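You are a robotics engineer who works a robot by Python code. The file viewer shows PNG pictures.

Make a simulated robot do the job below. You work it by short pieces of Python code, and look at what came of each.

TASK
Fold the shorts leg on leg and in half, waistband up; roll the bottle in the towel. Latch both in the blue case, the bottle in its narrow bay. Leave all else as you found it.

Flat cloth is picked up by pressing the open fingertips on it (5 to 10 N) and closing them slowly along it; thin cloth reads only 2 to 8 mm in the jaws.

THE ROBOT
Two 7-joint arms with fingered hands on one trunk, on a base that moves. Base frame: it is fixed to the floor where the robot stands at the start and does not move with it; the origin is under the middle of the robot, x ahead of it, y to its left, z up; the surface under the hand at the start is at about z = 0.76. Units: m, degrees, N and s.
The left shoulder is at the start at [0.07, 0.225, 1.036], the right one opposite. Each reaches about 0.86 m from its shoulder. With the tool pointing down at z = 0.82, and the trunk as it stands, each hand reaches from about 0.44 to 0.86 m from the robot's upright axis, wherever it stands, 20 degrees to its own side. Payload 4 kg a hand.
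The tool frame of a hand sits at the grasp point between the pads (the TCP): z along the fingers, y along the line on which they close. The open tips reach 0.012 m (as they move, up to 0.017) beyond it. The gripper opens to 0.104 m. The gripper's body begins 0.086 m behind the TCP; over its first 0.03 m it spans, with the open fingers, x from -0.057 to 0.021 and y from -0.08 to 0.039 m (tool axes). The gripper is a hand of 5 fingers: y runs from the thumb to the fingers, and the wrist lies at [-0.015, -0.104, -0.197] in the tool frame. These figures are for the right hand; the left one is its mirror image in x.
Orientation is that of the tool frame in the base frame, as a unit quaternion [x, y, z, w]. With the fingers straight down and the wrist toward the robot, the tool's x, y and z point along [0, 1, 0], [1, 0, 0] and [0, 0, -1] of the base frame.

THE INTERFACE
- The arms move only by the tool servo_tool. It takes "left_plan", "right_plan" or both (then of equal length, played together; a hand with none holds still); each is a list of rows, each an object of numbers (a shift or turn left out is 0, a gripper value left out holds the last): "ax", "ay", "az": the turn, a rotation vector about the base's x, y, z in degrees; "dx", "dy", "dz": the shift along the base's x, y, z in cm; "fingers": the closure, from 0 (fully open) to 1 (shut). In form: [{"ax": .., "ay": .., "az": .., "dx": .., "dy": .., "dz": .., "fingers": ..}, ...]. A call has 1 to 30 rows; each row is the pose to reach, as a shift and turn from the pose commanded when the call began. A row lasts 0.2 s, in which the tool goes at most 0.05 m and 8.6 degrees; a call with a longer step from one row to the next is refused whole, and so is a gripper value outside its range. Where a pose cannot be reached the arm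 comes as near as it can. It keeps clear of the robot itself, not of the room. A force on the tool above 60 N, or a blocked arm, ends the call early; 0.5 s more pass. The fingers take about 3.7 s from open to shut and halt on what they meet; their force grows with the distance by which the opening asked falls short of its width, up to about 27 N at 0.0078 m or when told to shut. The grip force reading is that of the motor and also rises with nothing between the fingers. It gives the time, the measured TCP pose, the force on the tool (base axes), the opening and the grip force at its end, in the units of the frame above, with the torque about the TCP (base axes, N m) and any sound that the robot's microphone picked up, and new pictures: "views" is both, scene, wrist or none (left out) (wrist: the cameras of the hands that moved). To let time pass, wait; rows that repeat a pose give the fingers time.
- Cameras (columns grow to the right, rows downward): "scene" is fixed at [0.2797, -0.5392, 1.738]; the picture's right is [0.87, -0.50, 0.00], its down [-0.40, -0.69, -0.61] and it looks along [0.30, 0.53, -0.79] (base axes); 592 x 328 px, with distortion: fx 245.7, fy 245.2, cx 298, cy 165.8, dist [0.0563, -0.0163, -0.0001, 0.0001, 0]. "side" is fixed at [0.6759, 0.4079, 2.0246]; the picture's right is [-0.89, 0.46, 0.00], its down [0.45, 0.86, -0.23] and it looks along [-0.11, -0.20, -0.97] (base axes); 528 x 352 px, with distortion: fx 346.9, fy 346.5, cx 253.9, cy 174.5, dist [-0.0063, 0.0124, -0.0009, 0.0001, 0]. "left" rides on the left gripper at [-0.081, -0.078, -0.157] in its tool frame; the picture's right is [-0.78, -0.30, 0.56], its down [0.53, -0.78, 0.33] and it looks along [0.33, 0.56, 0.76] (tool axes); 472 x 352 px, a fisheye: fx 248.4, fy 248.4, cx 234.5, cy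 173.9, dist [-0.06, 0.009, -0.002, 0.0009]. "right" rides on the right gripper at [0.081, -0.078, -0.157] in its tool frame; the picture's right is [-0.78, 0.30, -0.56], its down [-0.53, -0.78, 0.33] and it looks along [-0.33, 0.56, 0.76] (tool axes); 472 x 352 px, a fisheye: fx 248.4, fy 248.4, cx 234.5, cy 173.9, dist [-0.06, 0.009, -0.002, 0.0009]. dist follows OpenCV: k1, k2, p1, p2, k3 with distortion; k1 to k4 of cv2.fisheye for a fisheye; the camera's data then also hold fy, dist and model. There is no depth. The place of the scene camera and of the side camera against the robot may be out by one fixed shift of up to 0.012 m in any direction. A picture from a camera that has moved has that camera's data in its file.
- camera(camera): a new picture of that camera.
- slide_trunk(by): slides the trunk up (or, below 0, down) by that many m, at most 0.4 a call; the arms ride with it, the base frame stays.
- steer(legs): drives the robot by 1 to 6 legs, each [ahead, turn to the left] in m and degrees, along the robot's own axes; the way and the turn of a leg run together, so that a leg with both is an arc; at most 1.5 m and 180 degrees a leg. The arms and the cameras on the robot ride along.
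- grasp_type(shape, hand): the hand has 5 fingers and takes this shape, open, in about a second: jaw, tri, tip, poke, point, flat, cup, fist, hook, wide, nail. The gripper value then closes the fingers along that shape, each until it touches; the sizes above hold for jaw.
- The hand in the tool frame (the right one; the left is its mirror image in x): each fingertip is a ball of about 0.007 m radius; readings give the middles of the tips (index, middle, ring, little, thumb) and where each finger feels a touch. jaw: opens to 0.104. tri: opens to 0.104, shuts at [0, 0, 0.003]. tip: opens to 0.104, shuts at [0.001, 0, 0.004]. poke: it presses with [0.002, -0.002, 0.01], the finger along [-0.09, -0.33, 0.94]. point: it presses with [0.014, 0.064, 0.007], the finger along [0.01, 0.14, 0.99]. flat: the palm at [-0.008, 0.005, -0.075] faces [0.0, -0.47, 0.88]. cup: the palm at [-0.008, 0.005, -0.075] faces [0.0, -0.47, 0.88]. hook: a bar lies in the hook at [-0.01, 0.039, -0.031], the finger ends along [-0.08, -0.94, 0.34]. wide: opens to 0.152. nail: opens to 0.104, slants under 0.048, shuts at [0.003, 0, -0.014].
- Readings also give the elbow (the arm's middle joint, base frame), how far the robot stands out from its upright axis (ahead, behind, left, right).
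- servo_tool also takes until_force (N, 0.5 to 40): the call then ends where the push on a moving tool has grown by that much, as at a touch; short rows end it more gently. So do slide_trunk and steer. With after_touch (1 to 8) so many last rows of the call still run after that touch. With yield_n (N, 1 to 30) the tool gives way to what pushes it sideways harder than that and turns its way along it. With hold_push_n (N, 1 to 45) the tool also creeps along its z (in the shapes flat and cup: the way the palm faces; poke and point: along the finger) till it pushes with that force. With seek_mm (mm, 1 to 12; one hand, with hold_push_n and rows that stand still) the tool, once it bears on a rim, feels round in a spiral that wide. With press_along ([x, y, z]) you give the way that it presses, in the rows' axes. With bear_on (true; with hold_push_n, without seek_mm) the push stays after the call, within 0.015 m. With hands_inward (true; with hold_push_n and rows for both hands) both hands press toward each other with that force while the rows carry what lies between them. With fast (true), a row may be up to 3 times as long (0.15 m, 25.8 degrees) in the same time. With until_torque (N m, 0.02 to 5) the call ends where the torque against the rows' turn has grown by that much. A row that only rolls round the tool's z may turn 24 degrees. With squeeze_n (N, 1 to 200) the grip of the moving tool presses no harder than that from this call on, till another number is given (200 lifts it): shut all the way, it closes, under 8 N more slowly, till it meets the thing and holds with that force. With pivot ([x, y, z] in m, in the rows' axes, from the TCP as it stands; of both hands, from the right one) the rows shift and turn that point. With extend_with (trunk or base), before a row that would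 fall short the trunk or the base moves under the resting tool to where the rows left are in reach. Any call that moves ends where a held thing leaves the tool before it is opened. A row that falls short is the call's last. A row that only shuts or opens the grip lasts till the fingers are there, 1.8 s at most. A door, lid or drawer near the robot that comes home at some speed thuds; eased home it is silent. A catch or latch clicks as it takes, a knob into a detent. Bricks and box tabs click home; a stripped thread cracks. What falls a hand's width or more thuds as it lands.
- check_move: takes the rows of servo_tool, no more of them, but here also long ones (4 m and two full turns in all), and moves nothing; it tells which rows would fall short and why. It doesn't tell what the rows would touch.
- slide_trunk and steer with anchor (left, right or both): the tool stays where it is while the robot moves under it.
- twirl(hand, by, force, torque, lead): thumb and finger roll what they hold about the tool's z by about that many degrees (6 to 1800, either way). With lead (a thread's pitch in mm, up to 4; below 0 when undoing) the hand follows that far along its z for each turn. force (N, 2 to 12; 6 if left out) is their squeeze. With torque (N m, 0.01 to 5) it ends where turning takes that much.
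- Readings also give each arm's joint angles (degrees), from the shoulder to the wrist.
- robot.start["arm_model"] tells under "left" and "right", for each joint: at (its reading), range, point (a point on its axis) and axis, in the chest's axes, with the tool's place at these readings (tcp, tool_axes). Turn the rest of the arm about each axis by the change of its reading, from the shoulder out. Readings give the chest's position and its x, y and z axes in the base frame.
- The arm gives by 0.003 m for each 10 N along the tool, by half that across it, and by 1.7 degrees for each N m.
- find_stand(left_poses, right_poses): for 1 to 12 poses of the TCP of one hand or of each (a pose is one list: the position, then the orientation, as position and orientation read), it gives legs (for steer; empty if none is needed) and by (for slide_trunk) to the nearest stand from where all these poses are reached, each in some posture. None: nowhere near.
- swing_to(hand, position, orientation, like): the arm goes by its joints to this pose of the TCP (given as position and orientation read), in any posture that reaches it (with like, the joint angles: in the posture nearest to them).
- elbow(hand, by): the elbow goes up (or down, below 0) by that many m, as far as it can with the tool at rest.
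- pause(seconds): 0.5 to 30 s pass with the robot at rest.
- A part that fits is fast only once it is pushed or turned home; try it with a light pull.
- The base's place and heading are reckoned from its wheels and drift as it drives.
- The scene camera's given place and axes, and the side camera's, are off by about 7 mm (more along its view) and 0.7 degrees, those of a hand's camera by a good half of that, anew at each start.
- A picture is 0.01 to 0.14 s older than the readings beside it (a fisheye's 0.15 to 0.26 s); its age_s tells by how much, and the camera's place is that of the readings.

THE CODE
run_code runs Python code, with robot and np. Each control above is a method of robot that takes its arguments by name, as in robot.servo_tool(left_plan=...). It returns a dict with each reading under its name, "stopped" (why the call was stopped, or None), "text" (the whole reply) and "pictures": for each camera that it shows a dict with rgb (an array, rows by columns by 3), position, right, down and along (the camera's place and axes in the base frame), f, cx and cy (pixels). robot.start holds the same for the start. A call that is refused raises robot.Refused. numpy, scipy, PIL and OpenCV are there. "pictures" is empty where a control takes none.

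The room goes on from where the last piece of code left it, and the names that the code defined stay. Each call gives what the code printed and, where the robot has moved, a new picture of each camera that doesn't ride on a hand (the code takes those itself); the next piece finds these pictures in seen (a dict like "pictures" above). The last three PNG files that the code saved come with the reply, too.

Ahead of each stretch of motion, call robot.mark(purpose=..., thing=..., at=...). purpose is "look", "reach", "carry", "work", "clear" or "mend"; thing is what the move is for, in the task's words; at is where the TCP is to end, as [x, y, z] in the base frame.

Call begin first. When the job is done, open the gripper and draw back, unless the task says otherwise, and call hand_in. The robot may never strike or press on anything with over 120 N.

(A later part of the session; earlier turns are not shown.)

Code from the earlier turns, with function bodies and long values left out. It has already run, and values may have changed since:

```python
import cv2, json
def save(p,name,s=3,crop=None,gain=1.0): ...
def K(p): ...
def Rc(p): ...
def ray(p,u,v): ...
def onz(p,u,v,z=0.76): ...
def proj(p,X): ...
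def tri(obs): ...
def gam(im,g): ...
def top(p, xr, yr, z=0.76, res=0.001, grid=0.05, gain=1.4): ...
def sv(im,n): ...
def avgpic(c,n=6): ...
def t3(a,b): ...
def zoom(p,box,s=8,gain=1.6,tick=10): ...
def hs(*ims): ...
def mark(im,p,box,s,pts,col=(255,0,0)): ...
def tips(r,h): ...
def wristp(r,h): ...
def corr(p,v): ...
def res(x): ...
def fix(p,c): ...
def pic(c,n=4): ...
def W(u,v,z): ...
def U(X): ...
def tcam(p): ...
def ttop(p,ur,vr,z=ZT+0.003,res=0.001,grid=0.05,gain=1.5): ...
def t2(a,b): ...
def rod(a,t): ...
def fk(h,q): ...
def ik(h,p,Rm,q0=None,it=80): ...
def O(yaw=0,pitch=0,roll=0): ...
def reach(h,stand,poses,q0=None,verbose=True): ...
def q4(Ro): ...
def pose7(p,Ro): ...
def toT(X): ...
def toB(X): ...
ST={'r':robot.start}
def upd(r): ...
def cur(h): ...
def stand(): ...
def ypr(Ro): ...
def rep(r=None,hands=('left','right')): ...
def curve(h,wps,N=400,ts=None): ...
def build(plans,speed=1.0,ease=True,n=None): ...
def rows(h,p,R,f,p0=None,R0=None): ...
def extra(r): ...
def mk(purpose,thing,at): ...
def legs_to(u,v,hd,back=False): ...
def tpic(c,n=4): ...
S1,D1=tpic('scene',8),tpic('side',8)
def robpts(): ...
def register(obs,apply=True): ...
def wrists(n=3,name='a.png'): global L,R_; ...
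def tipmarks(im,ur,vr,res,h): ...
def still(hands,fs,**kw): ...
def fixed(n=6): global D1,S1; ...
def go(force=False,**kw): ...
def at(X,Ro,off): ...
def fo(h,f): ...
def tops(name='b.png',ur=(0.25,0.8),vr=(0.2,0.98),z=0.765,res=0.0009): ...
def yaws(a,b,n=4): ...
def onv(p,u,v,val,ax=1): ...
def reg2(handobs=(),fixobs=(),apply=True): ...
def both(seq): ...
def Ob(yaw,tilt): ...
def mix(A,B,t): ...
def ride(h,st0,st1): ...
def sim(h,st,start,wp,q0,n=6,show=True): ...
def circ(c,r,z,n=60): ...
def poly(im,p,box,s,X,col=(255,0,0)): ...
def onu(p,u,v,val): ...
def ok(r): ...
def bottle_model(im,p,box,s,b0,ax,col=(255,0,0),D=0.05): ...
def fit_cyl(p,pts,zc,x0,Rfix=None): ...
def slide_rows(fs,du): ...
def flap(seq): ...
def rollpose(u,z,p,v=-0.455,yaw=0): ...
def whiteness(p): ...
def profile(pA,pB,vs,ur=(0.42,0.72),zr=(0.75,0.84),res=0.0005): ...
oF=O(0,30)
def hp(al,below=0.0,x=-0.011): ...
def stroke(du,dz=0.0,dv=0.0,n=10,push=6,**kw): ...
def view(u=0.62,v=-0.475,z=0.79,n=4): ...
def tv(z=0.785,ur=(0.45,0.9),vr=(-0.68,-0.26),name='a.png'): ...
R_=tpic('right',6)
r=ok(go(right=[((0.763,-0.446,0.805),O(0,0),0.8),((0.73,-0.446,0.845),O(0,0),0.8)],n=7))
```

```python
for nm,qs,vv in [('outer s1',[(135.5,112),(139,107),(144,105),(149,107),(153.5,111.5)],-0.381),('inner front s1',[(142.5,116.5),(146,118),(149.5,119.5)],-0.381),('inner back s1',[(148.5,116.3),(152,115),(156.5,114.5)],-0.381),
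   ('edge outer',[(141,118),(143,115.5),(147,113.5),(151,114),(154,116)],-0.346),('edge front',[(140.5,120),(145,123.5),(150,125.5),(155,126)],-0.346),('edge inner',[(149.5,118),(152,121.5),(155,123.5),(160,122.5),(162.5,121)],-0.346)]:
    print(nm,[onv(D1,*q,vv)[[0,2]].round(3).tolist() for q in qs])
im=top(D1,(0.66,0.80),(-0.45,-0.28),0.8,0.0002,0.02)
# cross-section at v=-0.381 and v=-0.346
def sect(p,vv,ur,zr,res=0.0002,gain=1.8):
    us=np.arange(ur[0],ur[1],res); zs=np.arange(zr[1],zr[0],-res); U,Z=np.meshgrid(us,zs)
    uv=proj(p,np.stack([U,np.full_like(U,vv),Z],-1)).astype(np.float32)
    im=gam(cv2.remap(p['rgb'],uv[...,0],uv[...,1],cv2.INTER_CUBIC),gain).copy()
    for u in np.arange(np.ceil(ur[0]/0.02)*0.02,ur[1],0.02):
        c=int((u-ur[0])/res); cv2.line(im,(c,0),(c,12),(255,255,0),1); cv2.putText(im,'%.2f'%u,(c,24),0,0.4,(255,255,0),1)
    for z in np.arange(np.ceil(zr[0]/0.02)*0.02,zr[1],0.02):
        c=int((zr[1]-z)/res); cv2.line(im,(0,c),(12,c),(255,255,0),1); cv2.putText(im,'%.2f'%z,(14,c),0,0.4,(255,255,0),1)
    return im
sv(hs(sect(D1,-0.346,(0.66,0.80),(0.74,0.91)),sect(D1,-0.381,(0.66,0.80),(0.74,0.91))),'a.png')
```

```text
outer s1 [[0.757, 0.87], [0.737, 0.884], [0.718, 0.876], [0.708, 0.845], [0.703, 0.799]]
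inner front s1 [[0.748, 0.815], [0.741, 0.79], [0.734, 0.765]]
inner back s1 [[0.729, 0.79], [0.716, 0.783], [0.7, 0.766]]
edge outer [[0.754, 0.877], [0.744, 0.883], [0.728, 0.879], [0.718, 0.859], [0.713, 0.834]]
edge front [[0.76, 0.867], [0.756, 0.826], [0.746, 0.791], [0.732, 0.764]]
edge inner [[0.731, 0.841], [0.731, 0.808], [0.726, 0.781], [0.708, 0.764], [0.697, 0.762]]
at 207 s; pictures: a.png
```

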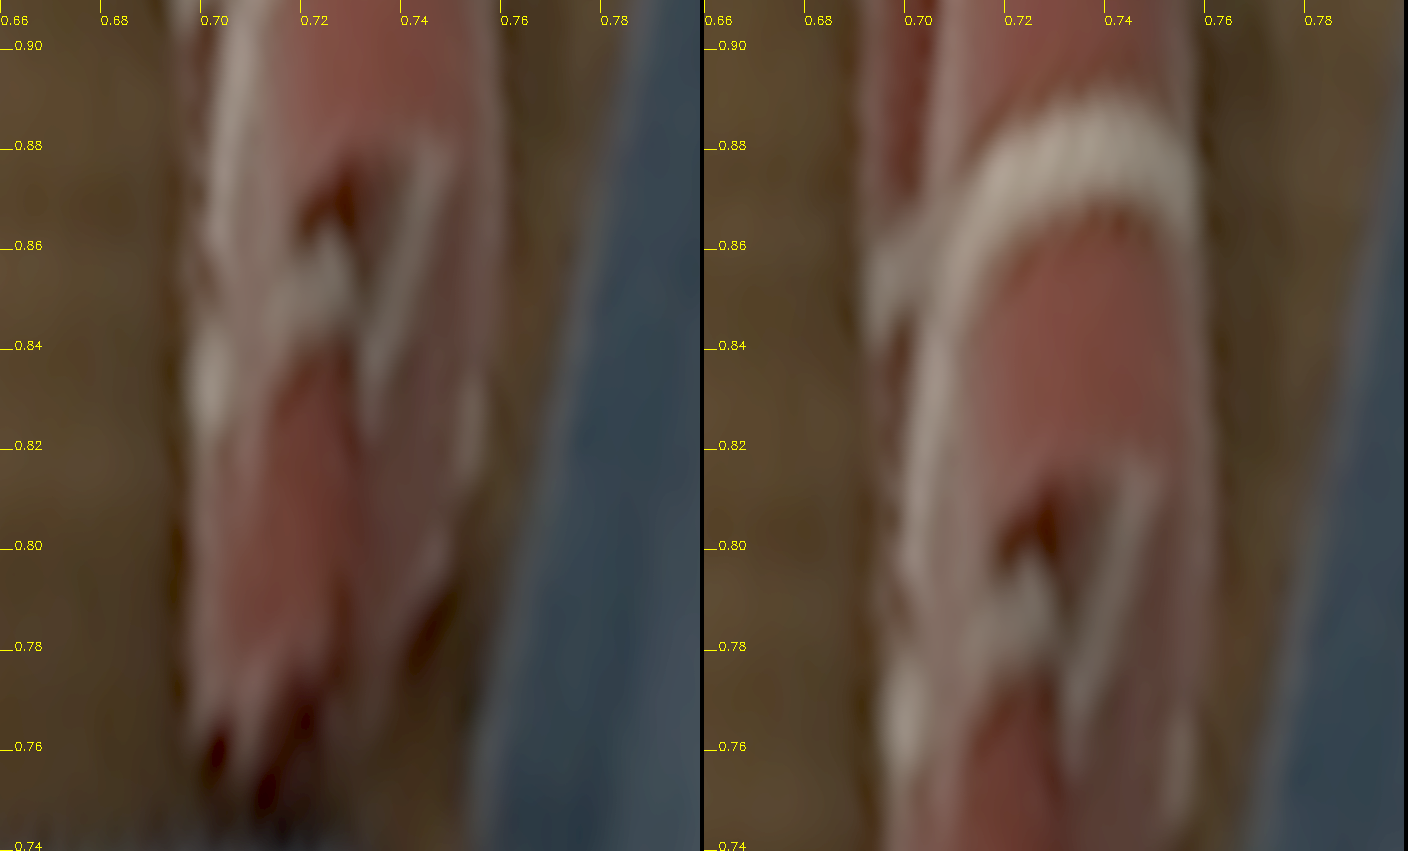

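```python
q0=np.radians(ST['r']['right_joint angles'])
BC=np.array([0,0,-0.014])   # bottle axis in tool frame
for dz in (0.0,0.08):
    st=(0.078,-0.091,0.17,1.111+dz); print('dz',dz)
    p,Ro=cur('right')
    wp=[(at((0.60,-0.446,0.97),O(0,5),BC),O(0,5)),(at((0.51,-0.446,1.02),O(0,5),BC),O(0,5)),(at((0.64,-0.446,0.90),O(0,-10),BC),O(0,-10)),(at((0.75,-0.446,0.81),O(0,-22),BC),O(0,-22)),(at((0.70,-0.446,0.79),O(0,12),BC),O(0,12)),
        ((0.76,-0.446,0.80),oF),((0.76,-0.446,0.75),oF),((0.52,-0.446,0.75),oF),((0.47,-0.446,0.75),oF)]
    sim('right',st,(p+[0,0,dz],Ro),wp,q0)
```

```text
dz 0.0
   right [ 0.601 -0.446  0.956] err 0.000 [100.  80. -95. 118.  66. -62.  45.] elb [ 0.23 -0.64  1.12] wr [ 0.48 -0.46  1.14]
   right [ 0.511 -0.446  1.006] err 0.000 [102.  93. -84. 133.  75. -72.  43.] elb [ 0.15 -0.65  1.11] wr [ 0.39 -0.46  1.19]
   right [ 0.638 -0.446  0.886] err 0.000 [ 88.  67. -89.  99.  73. -66.  36.] elb [ 0.3  -0.61  1.11] wr [ 0.57 -0.46  1.1 ]
   right [ 0.745 -0.446  0.797] err 0.000 [ 79.  38. -87.  49.  82. -68.  12.] elb [ 0.42 -0.5   1.06] wr [ 0.72 -0.46  1.02]
   right [ 0.703 -0.446  0.776] err 0.000 [ 63.  63. -83.  94.  35. -37.  58.] elb [ 0.3  -0.6   1.04] wr [ 0.56 -0.46  0.95]
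   right [ 0.76  -0.446  0.8  ] err 0.000 [ 51.  59. -69.  89.   4. -29.  76.] elb [ 0.3  -0.59  1.  ] wr [ 0.57 -0.46  0.92]
   right [ 0.76  -0.446  0.75 ] err 0.000 [ 44.  54. -65.  82.  -6. -25.  81.] elb [ 0.3  -0.57  0.97] wr [ 0.57 -0.46  0.87]
   right [ 0.52  -0.446  0.75 ] err 0.000 [  3.  83. -54. 124. -41. -46. 118.] elb [ 0.16 -0.64  1.06] wr [ 0.33 -0.46  0.87]
   right [ 0.47  -0.446  0.75 ] err 0.000 [ -3.  89. -58. 129. -51. -53. 126.] elb [ 0.16 -0.65  1.09] wr [ 0.28 -0.46  0.87]
dz 0.08
   right [ 0.601 -0.446  0.956] err 0.000 [ 89.  80. -98. 118.  54. -52.  52.] elb [ 0.23 -0.64  1.19] wr [ 0.48 -0.46  1.14]
   right [ 0.511 -0.446  1.006] err 0.000 [ 88.  95. -87. 135.  60. -60.  49.] elb [ 0.14 -0.65  1.19] wr [ 0.39 -0.46  1.19]
   right [ 0.638 -0.446  0.886] err 0.000 [ 77.  65. -89.  97.  66. -58.  39.] elb [ 0.3  -0.61  1.16] wr [ 0.57 -0.46  1.1 ]
   right [ 0.745 -0.446  0.797] err 0.000 [ 71.  33. -84.  40.  81. -60.   8.] elb [ 0.42 -0.48  1.1 ] wr [ 0.72 -0.46  1.02]
   right [ 0.703 -0.446  0.776] err 0.000 [ 51.  57. -78.  85.  24. -31.  62.] elb [ 0.3  -0.58  1.07] wr [ 0.56 -0.46  0.95]
   right [ 0.76  -0.446  0.8  ] err 0.000 [ 38.  50. -58.  78. -10. -22.  79.] elb [ 0.29 -0.56  1.02] wr [ 0.57 -0.46  0.92]
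   right [ 0.76  -0.446  0.75 ] err 0.000 [ 32.  43. -51.  69. -20. -16.  82.] elb [ 0.29 -0.53  0.98] wr [ 0.57 -0.46  0.87]
   right [ 0.52  -0.446  0.75 ] err 0.000 [-23.  60. -23. 111. -50. -31. 106.] elb [ 0.1  -0.6   1.03] wr [ 0.33 -0.46  0.87]
   right [ 0.47  -0.446  0.75 ] err 0.000 [-35.  62. -18. 115. -60. -34. 114.] elb [ 0.07 -0.6   1.05] wr [ 0.28 -0.46  0.87]
at 207 s; pictures: none, as the robot has not moved
```

```python
mk('mend','the towel round the bottle',(0.515,-0.446,1.01))
r=upd(robot.slide_trunk(by=0.08)); rep(r,['right']); ok(r)
r=ok(go(right=[(at((0.63,-0.446,1.0),O(0,3),BC),O(0,3),0.8),(at((0.515,-0.446,1.025),O(0,3),BC),O(0,3),0.8)],speed=0.6))
wrists(); view(0.52,z=0.93)
```

```text
t 208.1 stopped: None stand [ 0.078 -0.091  0.171  1.192] [('right_touch', [[0.0054, 0.023, 0.0013], None, [-0.0279, 0.0217, -0.0002], None, [0.0009, -0.0224, -0.0014]])]
  right [ 0.7307 -0.4458  0.9233] ypr [-0.1  0.   0.2] F [-1.  -0.9 -2. ] w 0.0429 grip 11.6 elbow [ 0.35 -0.58  1.21] q [98, 56, -115, 85, 72, -41, 42]
t 210.7 stopped: None stand [ 0.078 -0.091  0.271  1.192] [('right_touch', [[0.0058, 0.0225, 0.0026], None, [-0.0279, 0.0209, -0.001], None, [0.0009, -0.0228, -0.0012]])]
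  right [ 0.5144 -0.4458  1.0132] ypr [ 0.1  2.8 -0.2] F [-0.6 -1.7 -2.8] w 0.0429 grip 12.2 elbow [ 0.15 -0.65  1.18] q [110, 94, -106, 134, 64, -64, 46]
   >> right joints allow a turn about the tool's z of: [120.0, -210.0]
at 212 s; pictures: scene, side, a.png, b.png
```

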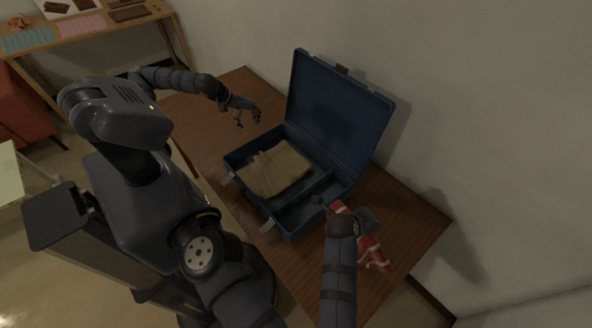

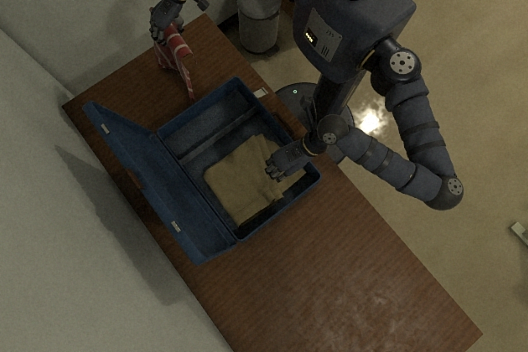

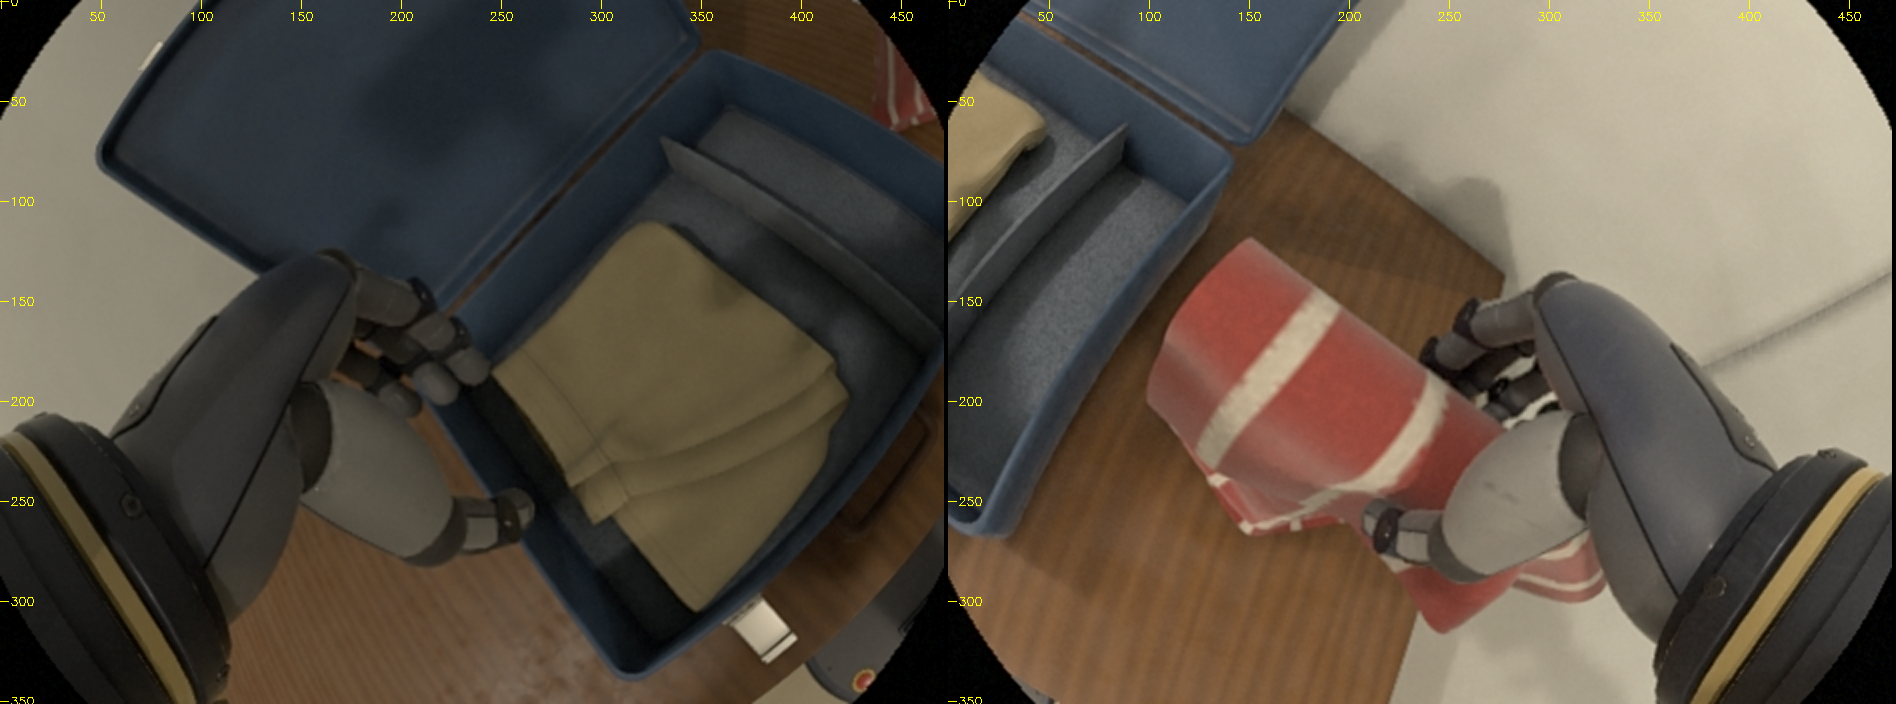

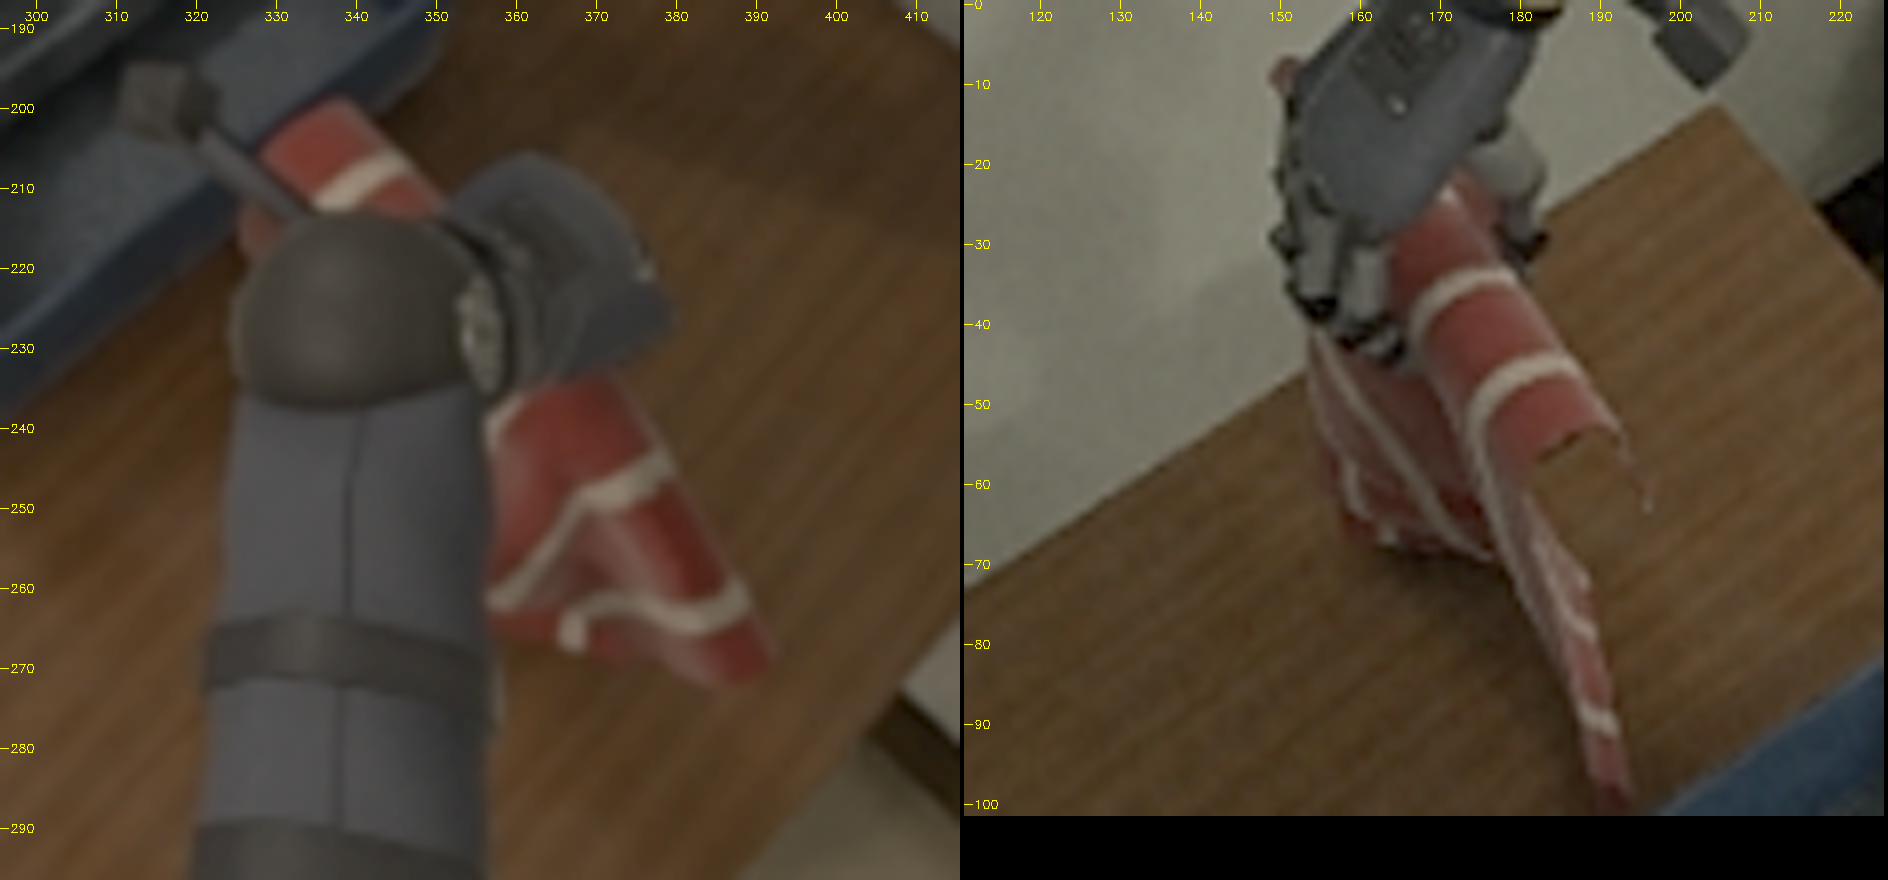

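```python
fixed(10); L=tpic('left',6)
sv(hs(zoom(D1,(145,0,205,110),8,1.8,5),zoom(L,(420,10,472,80),12,1.8,5)),'a.png')
for q in [(191,101),(190.5,89.5),(188.5,78.5),(174,69),(163.5,66.5),(157.5,64)]: print(q,[onz(D1,*q,z).round(3).tolist() for z in (0.76,0.78,0.80)])
print('hem tip',onv(D1,196,63,-0.346),'top',onv(D1,188,53,-0.346))
for q in [(444,66),(450,63),(457,62),(463,59)]: print('L',q,[onv(L,*q,v).round(3).tolist() for v in (-0.346,-0.43,-0.53)])
```

```text
(191, 101) [[0.56, -0.348, 0.76], [0.563, -0.338, 0.78], [0.566, -0.328, 0.8]]
(190.5, 89.5) [[0.533, -0.389, 0.76], [0.536, -0.379, 0.78], [0.54, -0.368, 0.8]]
(188.5, 78.5) [[0.511, -0.434, 0.76], [0.515, -0.422, 0.78], [0.518, -0.411, 0.8]]
(174, 69) [[0.533, -0.504, 0.76], [0.536, -0.492, 0.78], [0.539, -0.479, 0.8]]
(163.5, 66.5) [[0.56, -0.539, 0.76], [0.563, -0.527, 0.78], [0.566, -0.514, 0.8]]
(157.5, 64) [[0.573, -0.564, 0.76], [0.575, -0.55, 0.78], [0.578, -0.537, 0.8]]
hem tip [ 0.49553746 -0.346       0.97227105] top [ 0.51200833 -0.346       1.04709904]
L (444, 66) [[0.541, -0.346, 0.791], [0.566, -0.43, 0.706], [0.596, -0.53, 0.604]]
L (450, 63) [[0.526, -0.346, 0.812], [0.548, -0.43, 0.73], [0.575, -0.53, 0.633]]
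L (457, 62) [[0.509, -0.346, 0.827], [0.527, -0.43, 0.749], [0.55, -0.53, 0.656]]
L (463, 59) [[0.495, -0.346, 0.846], [0.511, -0.43, 0.772], [0.53, -0.53, 0.683]]
at 212 s; pictures: a.png
```

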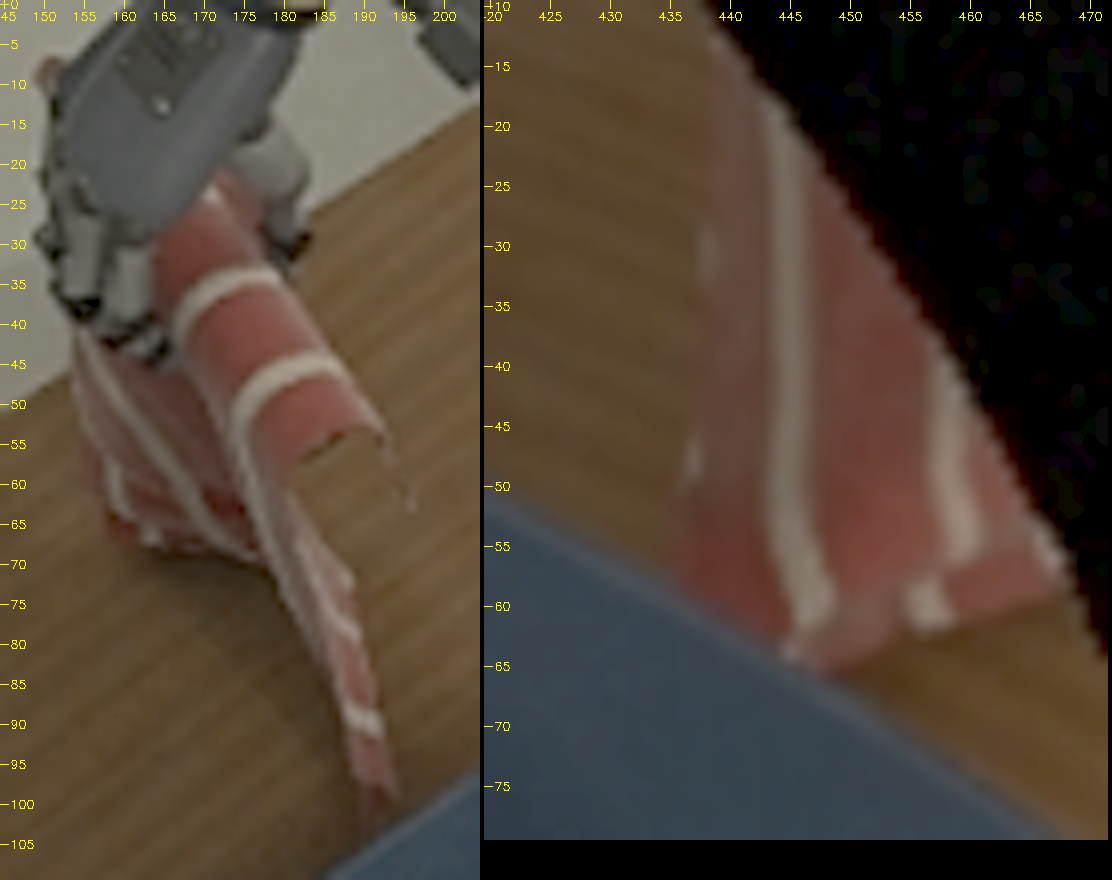

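```python
mk('mend','the towel round the bottle',(0.762,-0.446,0.81))
def W(u,z,pt,f=0.8,v=-0.446,yaw=0): 
    Ro=O(yaw,pt); return (at((u,v,z),Ro,BC),Ro,f)
r=ok(go(right=[W(0.495,1.055,-3),W(0.478,1.062,-8)],n=4,quiet=True))
r=ok(go(right=[W(0.51,1.035,-8),W(0.64,0.925,-12),W(0.765,0.825,-17)],speed=0.55))
wrists(); view(0.70,z=0.79); tv(z=0.762,ur=(0.42,0.87),name='c.png')
```

```text
t 216.7 stopped: None stand [ 0.078 -0.091  0.171  1.192] [('right_touch', [[0.0059, 0.0232, 0.0026], None, None, None, [0.0022, -0.022, -0.0007]])]
  right [ 0.7612 -0.4465  0.8106] ypr [  0.  -17.3   0.2] F [-1.2  0.1 -2.7] w 0.0429 grip 11.9 elbow [ 0.43 -0.49  1.14] q [81, 35, -108, 45, 97, -49, 11]
   >> right joints allow a turn about the tool's z of: [60.0, -30.0]
at 217 s; pictures: scene, side, a.png, b.png, c.png
```

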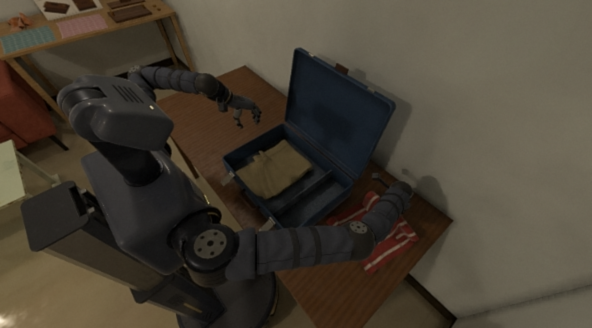

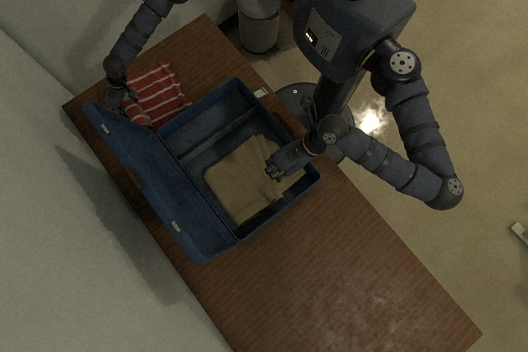

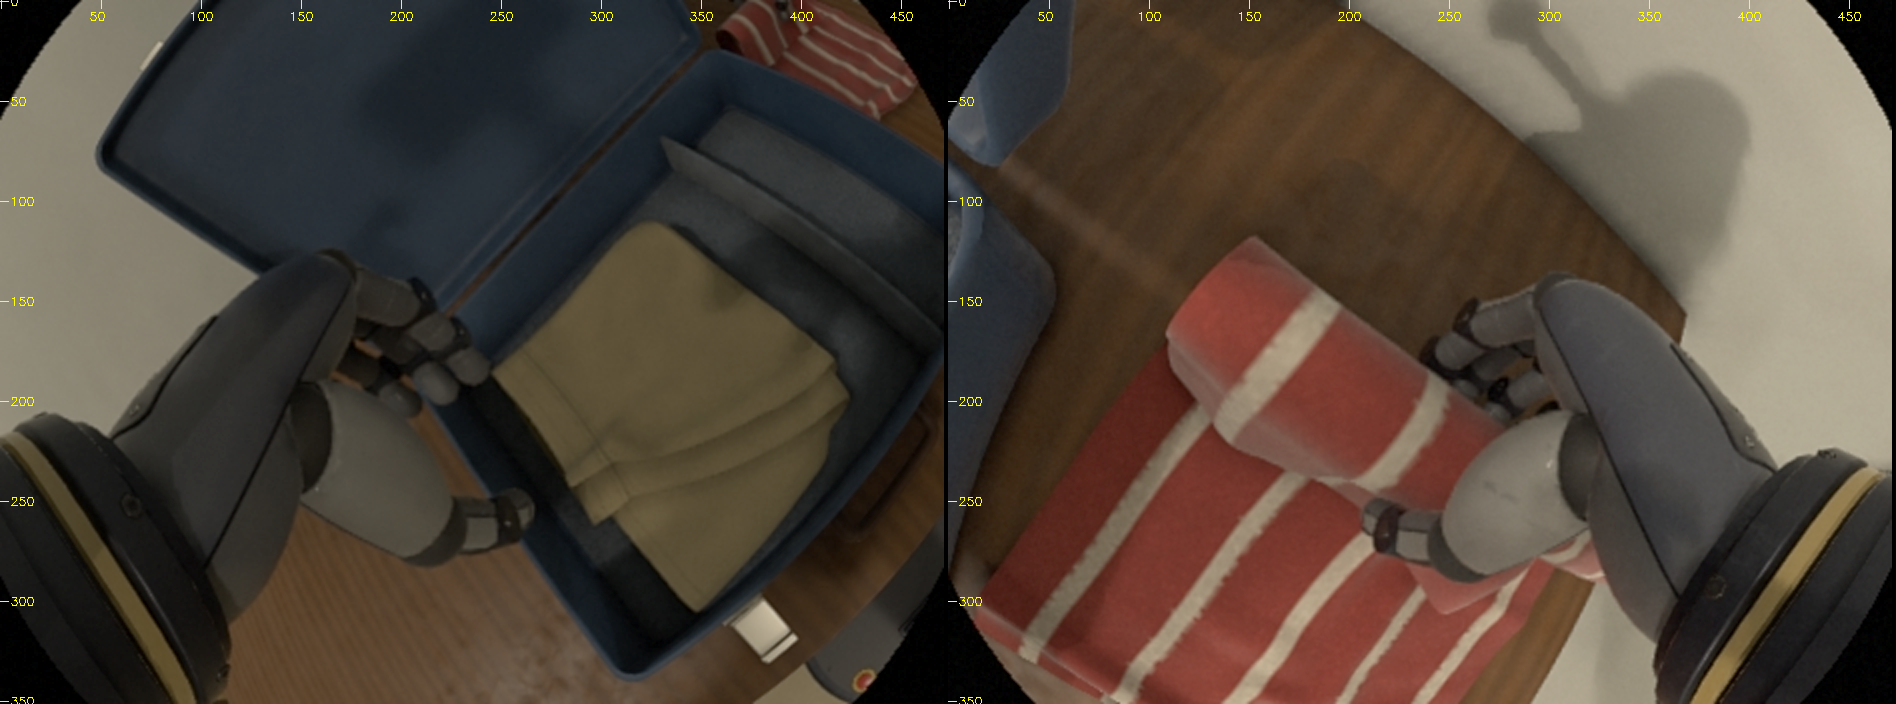

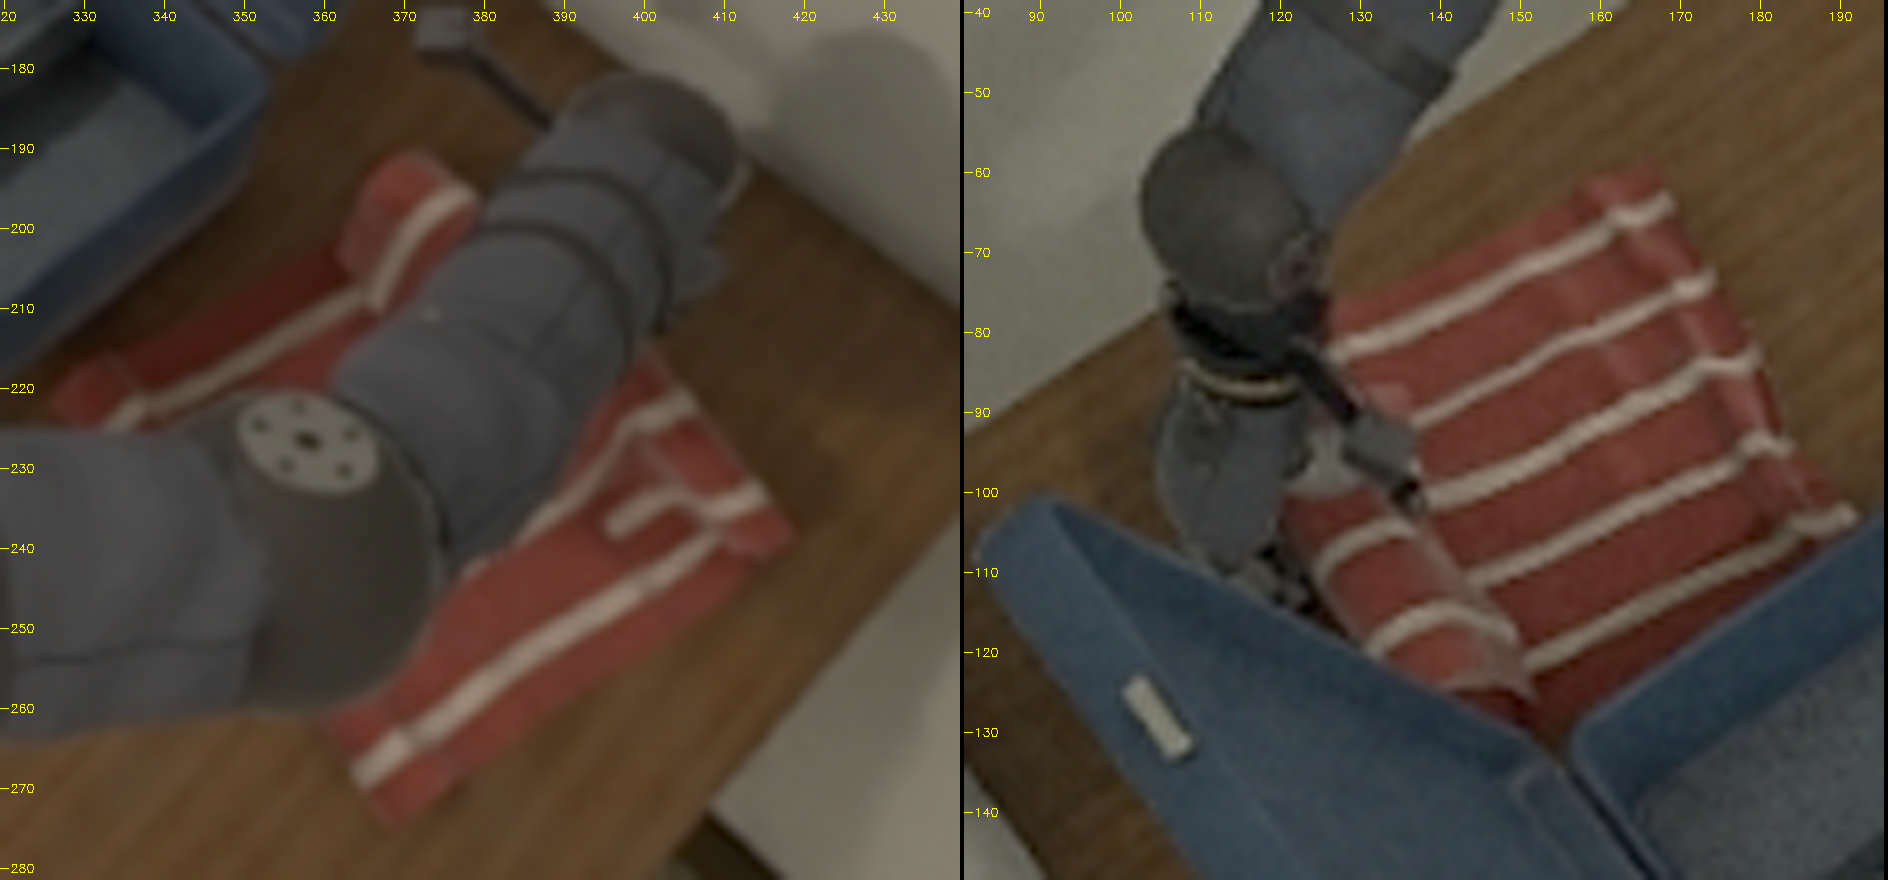

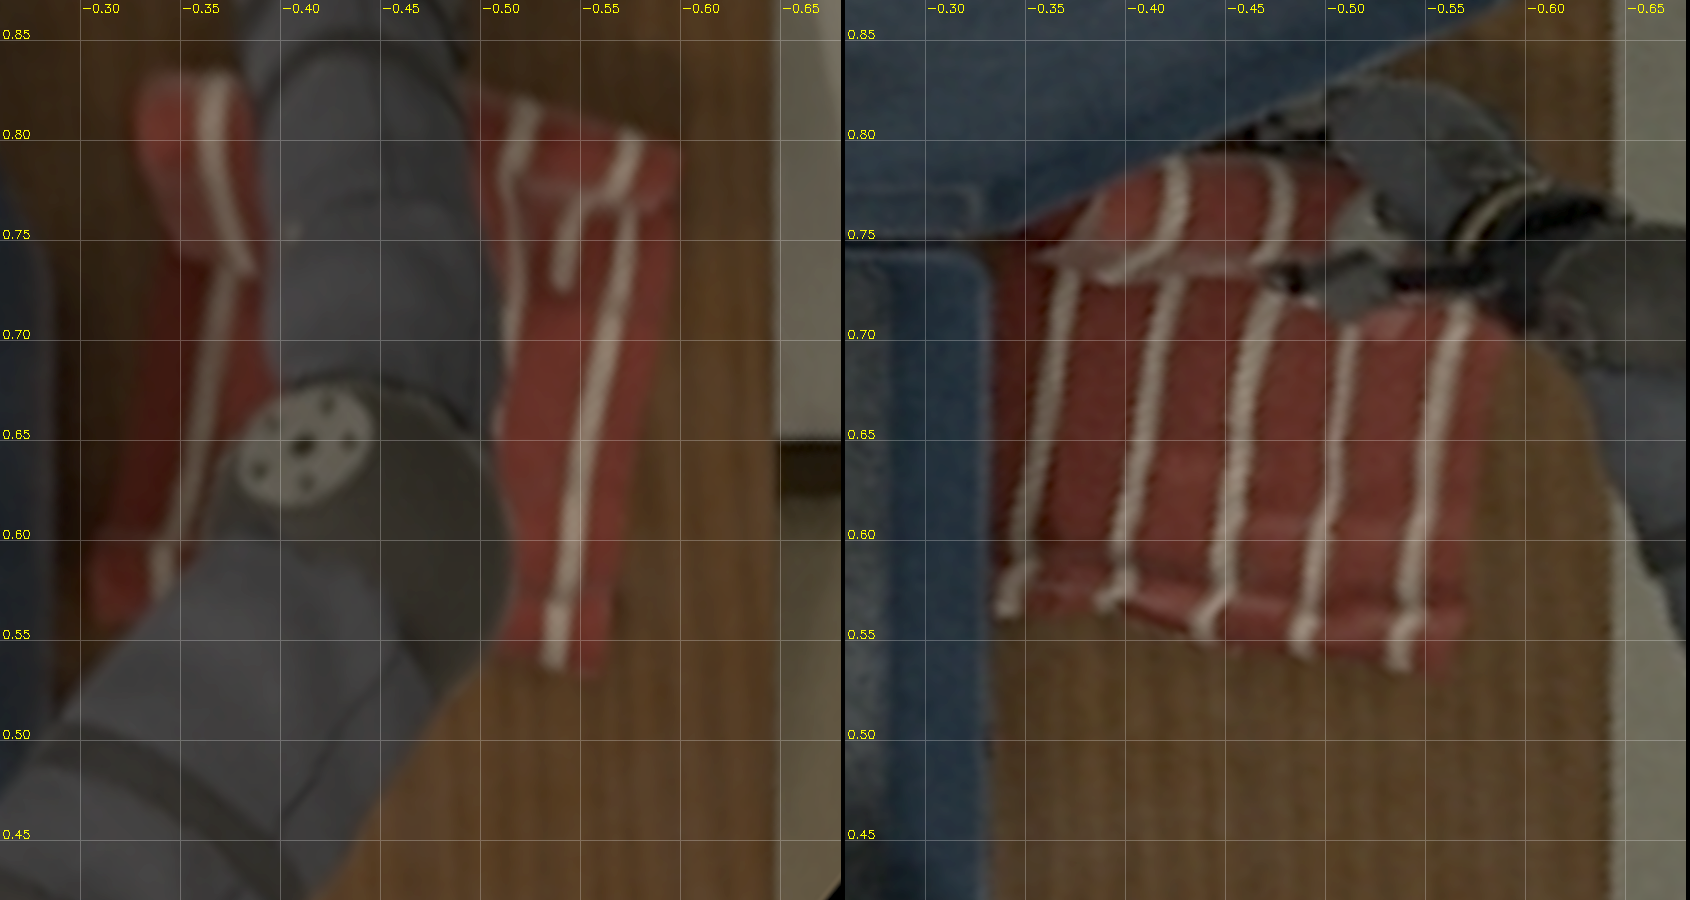

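```python
fixed(10); L=tpic('left',8); R_=tpic('right',6)
sv(hs(zoom(L,(350,0,420,60),14,1.8,5),zoom(S1,(380,210,425,255),18,1.8,5)),'a.png')
sv(zoom(R_,(95,140,345,330),6,1.4,10),'b.png')
sv(hs(sect(L,-0.346,(0.68,0.84),(0.74,0.88)),sect(D1,-0.346,(0.68,0.84),(0.74,0.88))),'c.png')
```

```text
at 217 s; pictures: a.png, b.png, c.png
```

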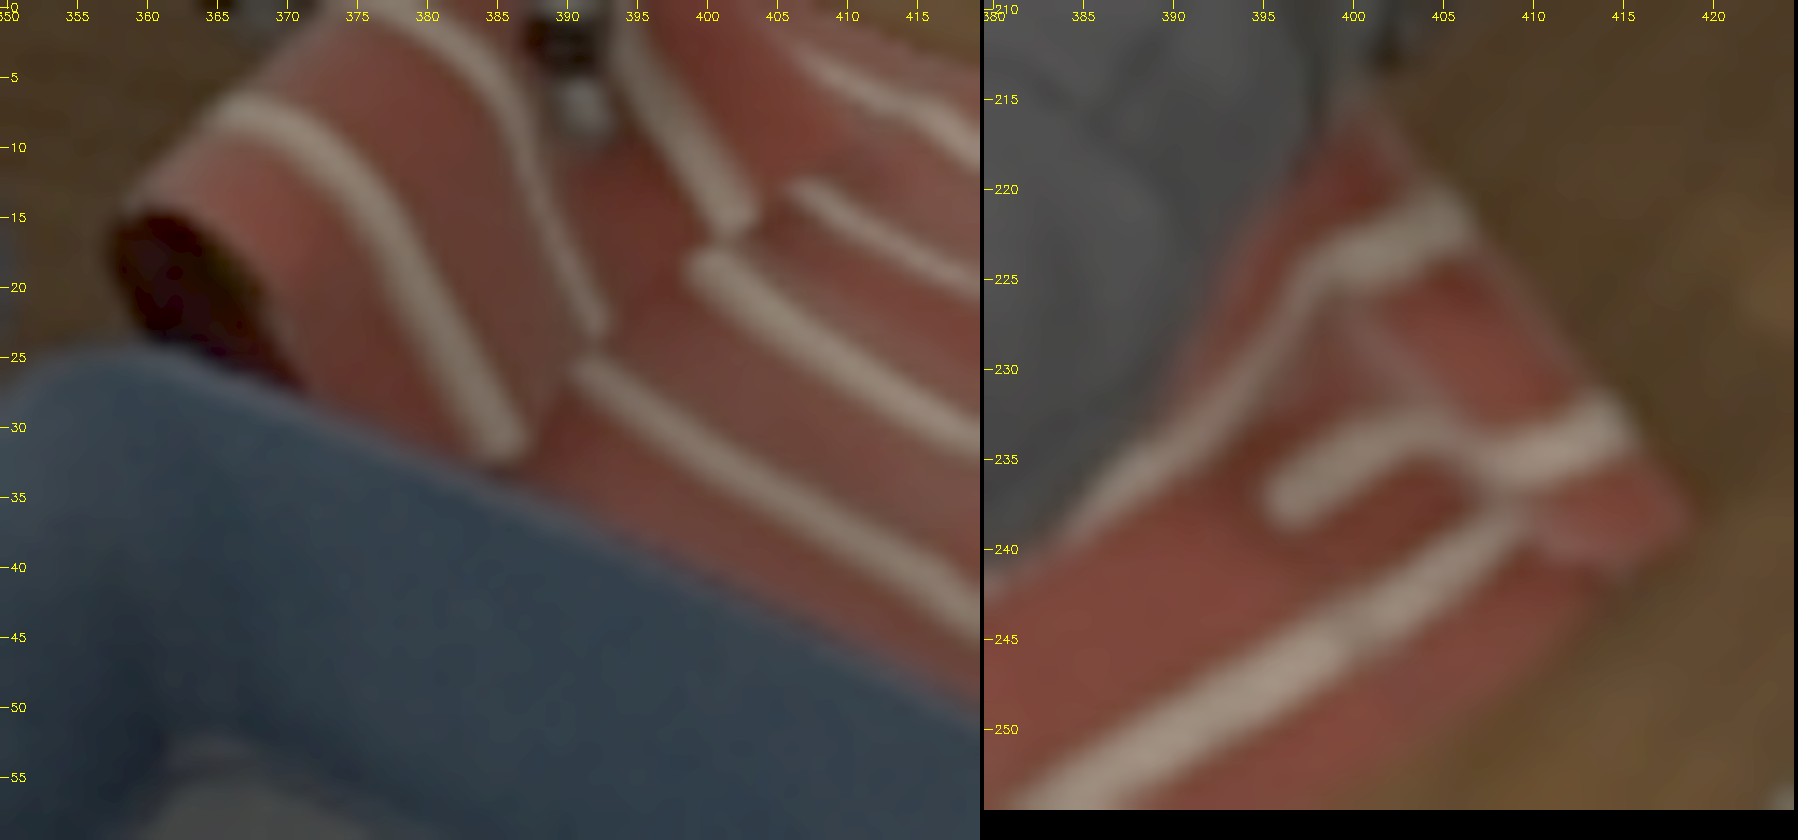

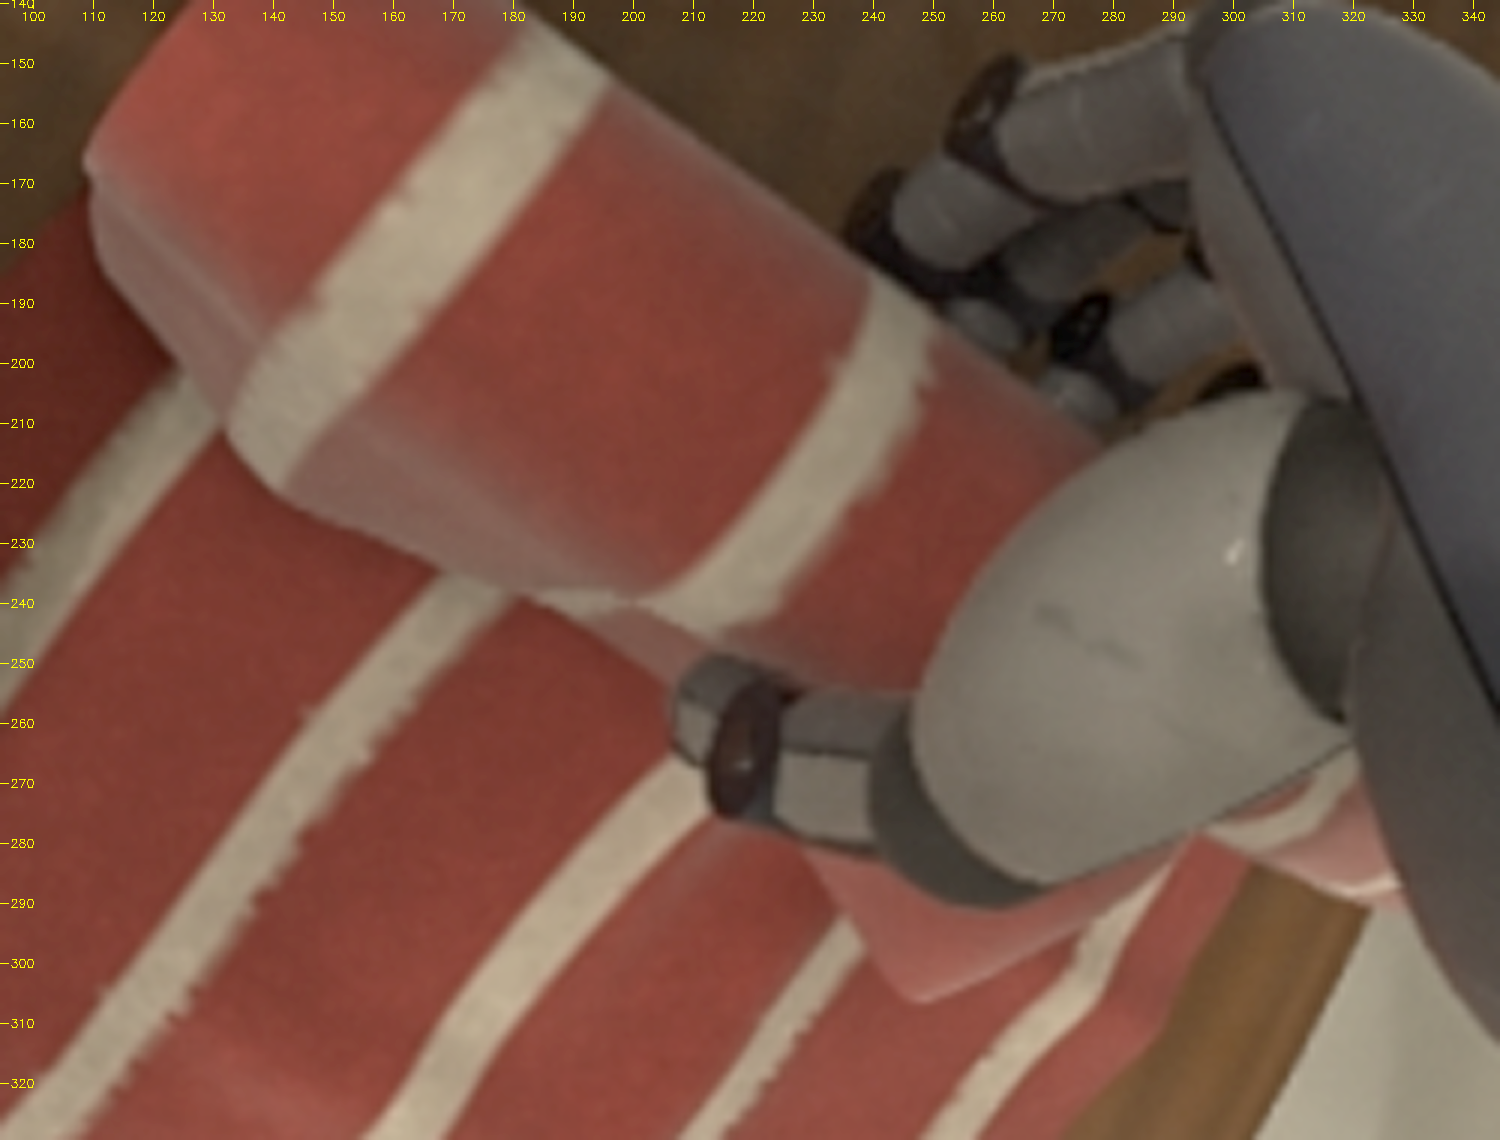

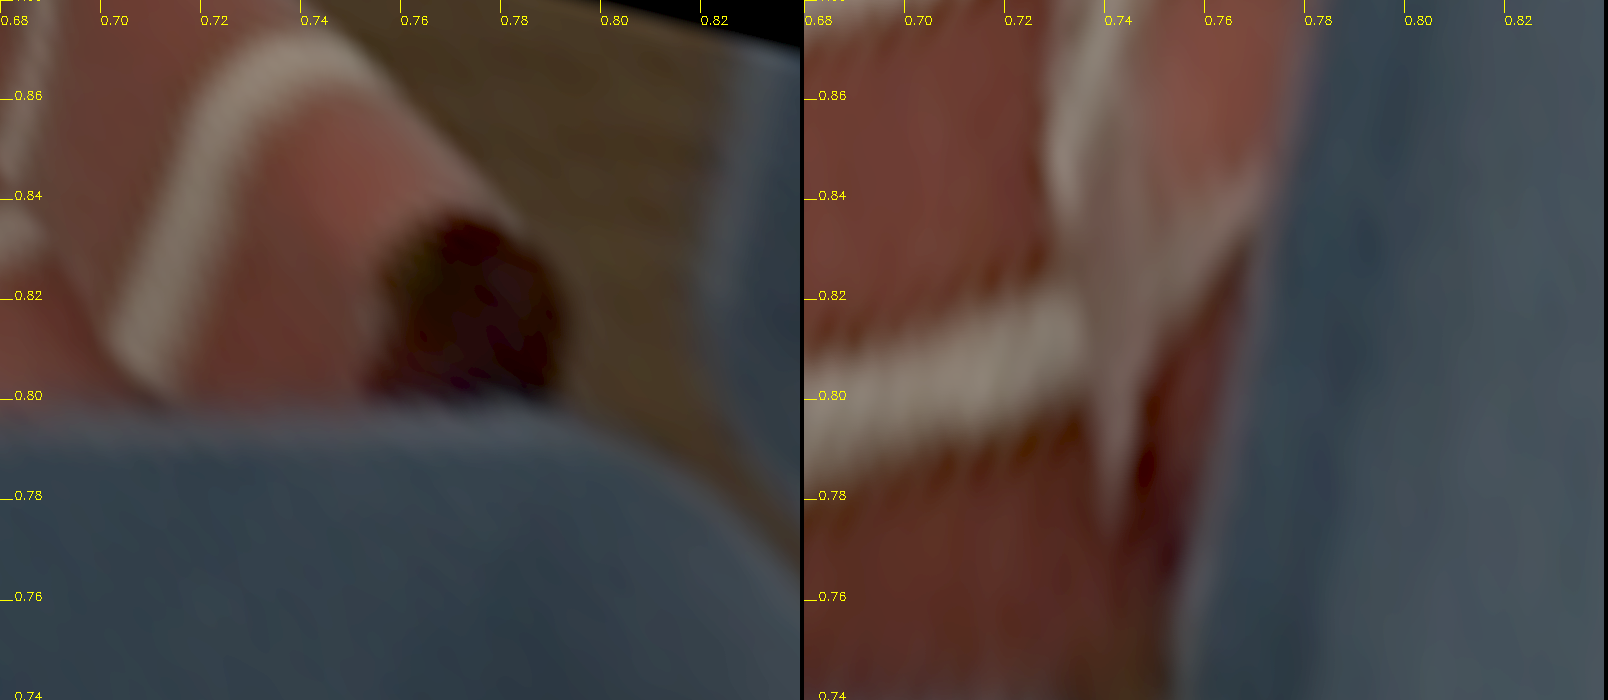

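```python
mk('work','roll the bottle in the towel',(0.713,-0.446,0.782))
r=ok(go(right=[W(0.757,0.814,-17),W(0.735,0.803,-10),W(0.711,0.7955,6)],n=10))
wrists(); view(0.68,z=0.79)
sv(zoom(R_,(75,110,345,340),5.5,1.4,10),'c.png')
```

```text
t 219.2 stopped: None stand [ 0.078 -0.091  0.171  1.192] [('right_touch', [[0.0065, 0.023, 0.0024], None, None, None, [0.0015, -0.0215, -0.0019]])]
  right [ 0.712  -0.4458  0.7822] ypr [-0.1  6.1  0.1] F [-1.3 -0.8 -2.4] w 0.0426 grip 11.7 elbow [ 0.35 -0.57  1.14] q [76, 55, -111, 82, 37, -27, 69]
   >> right joints allow a turn about the tool's z of: [130.0, -20.0]
at 219 s; pictures: scene, side, a.png, b.png, c.png
```

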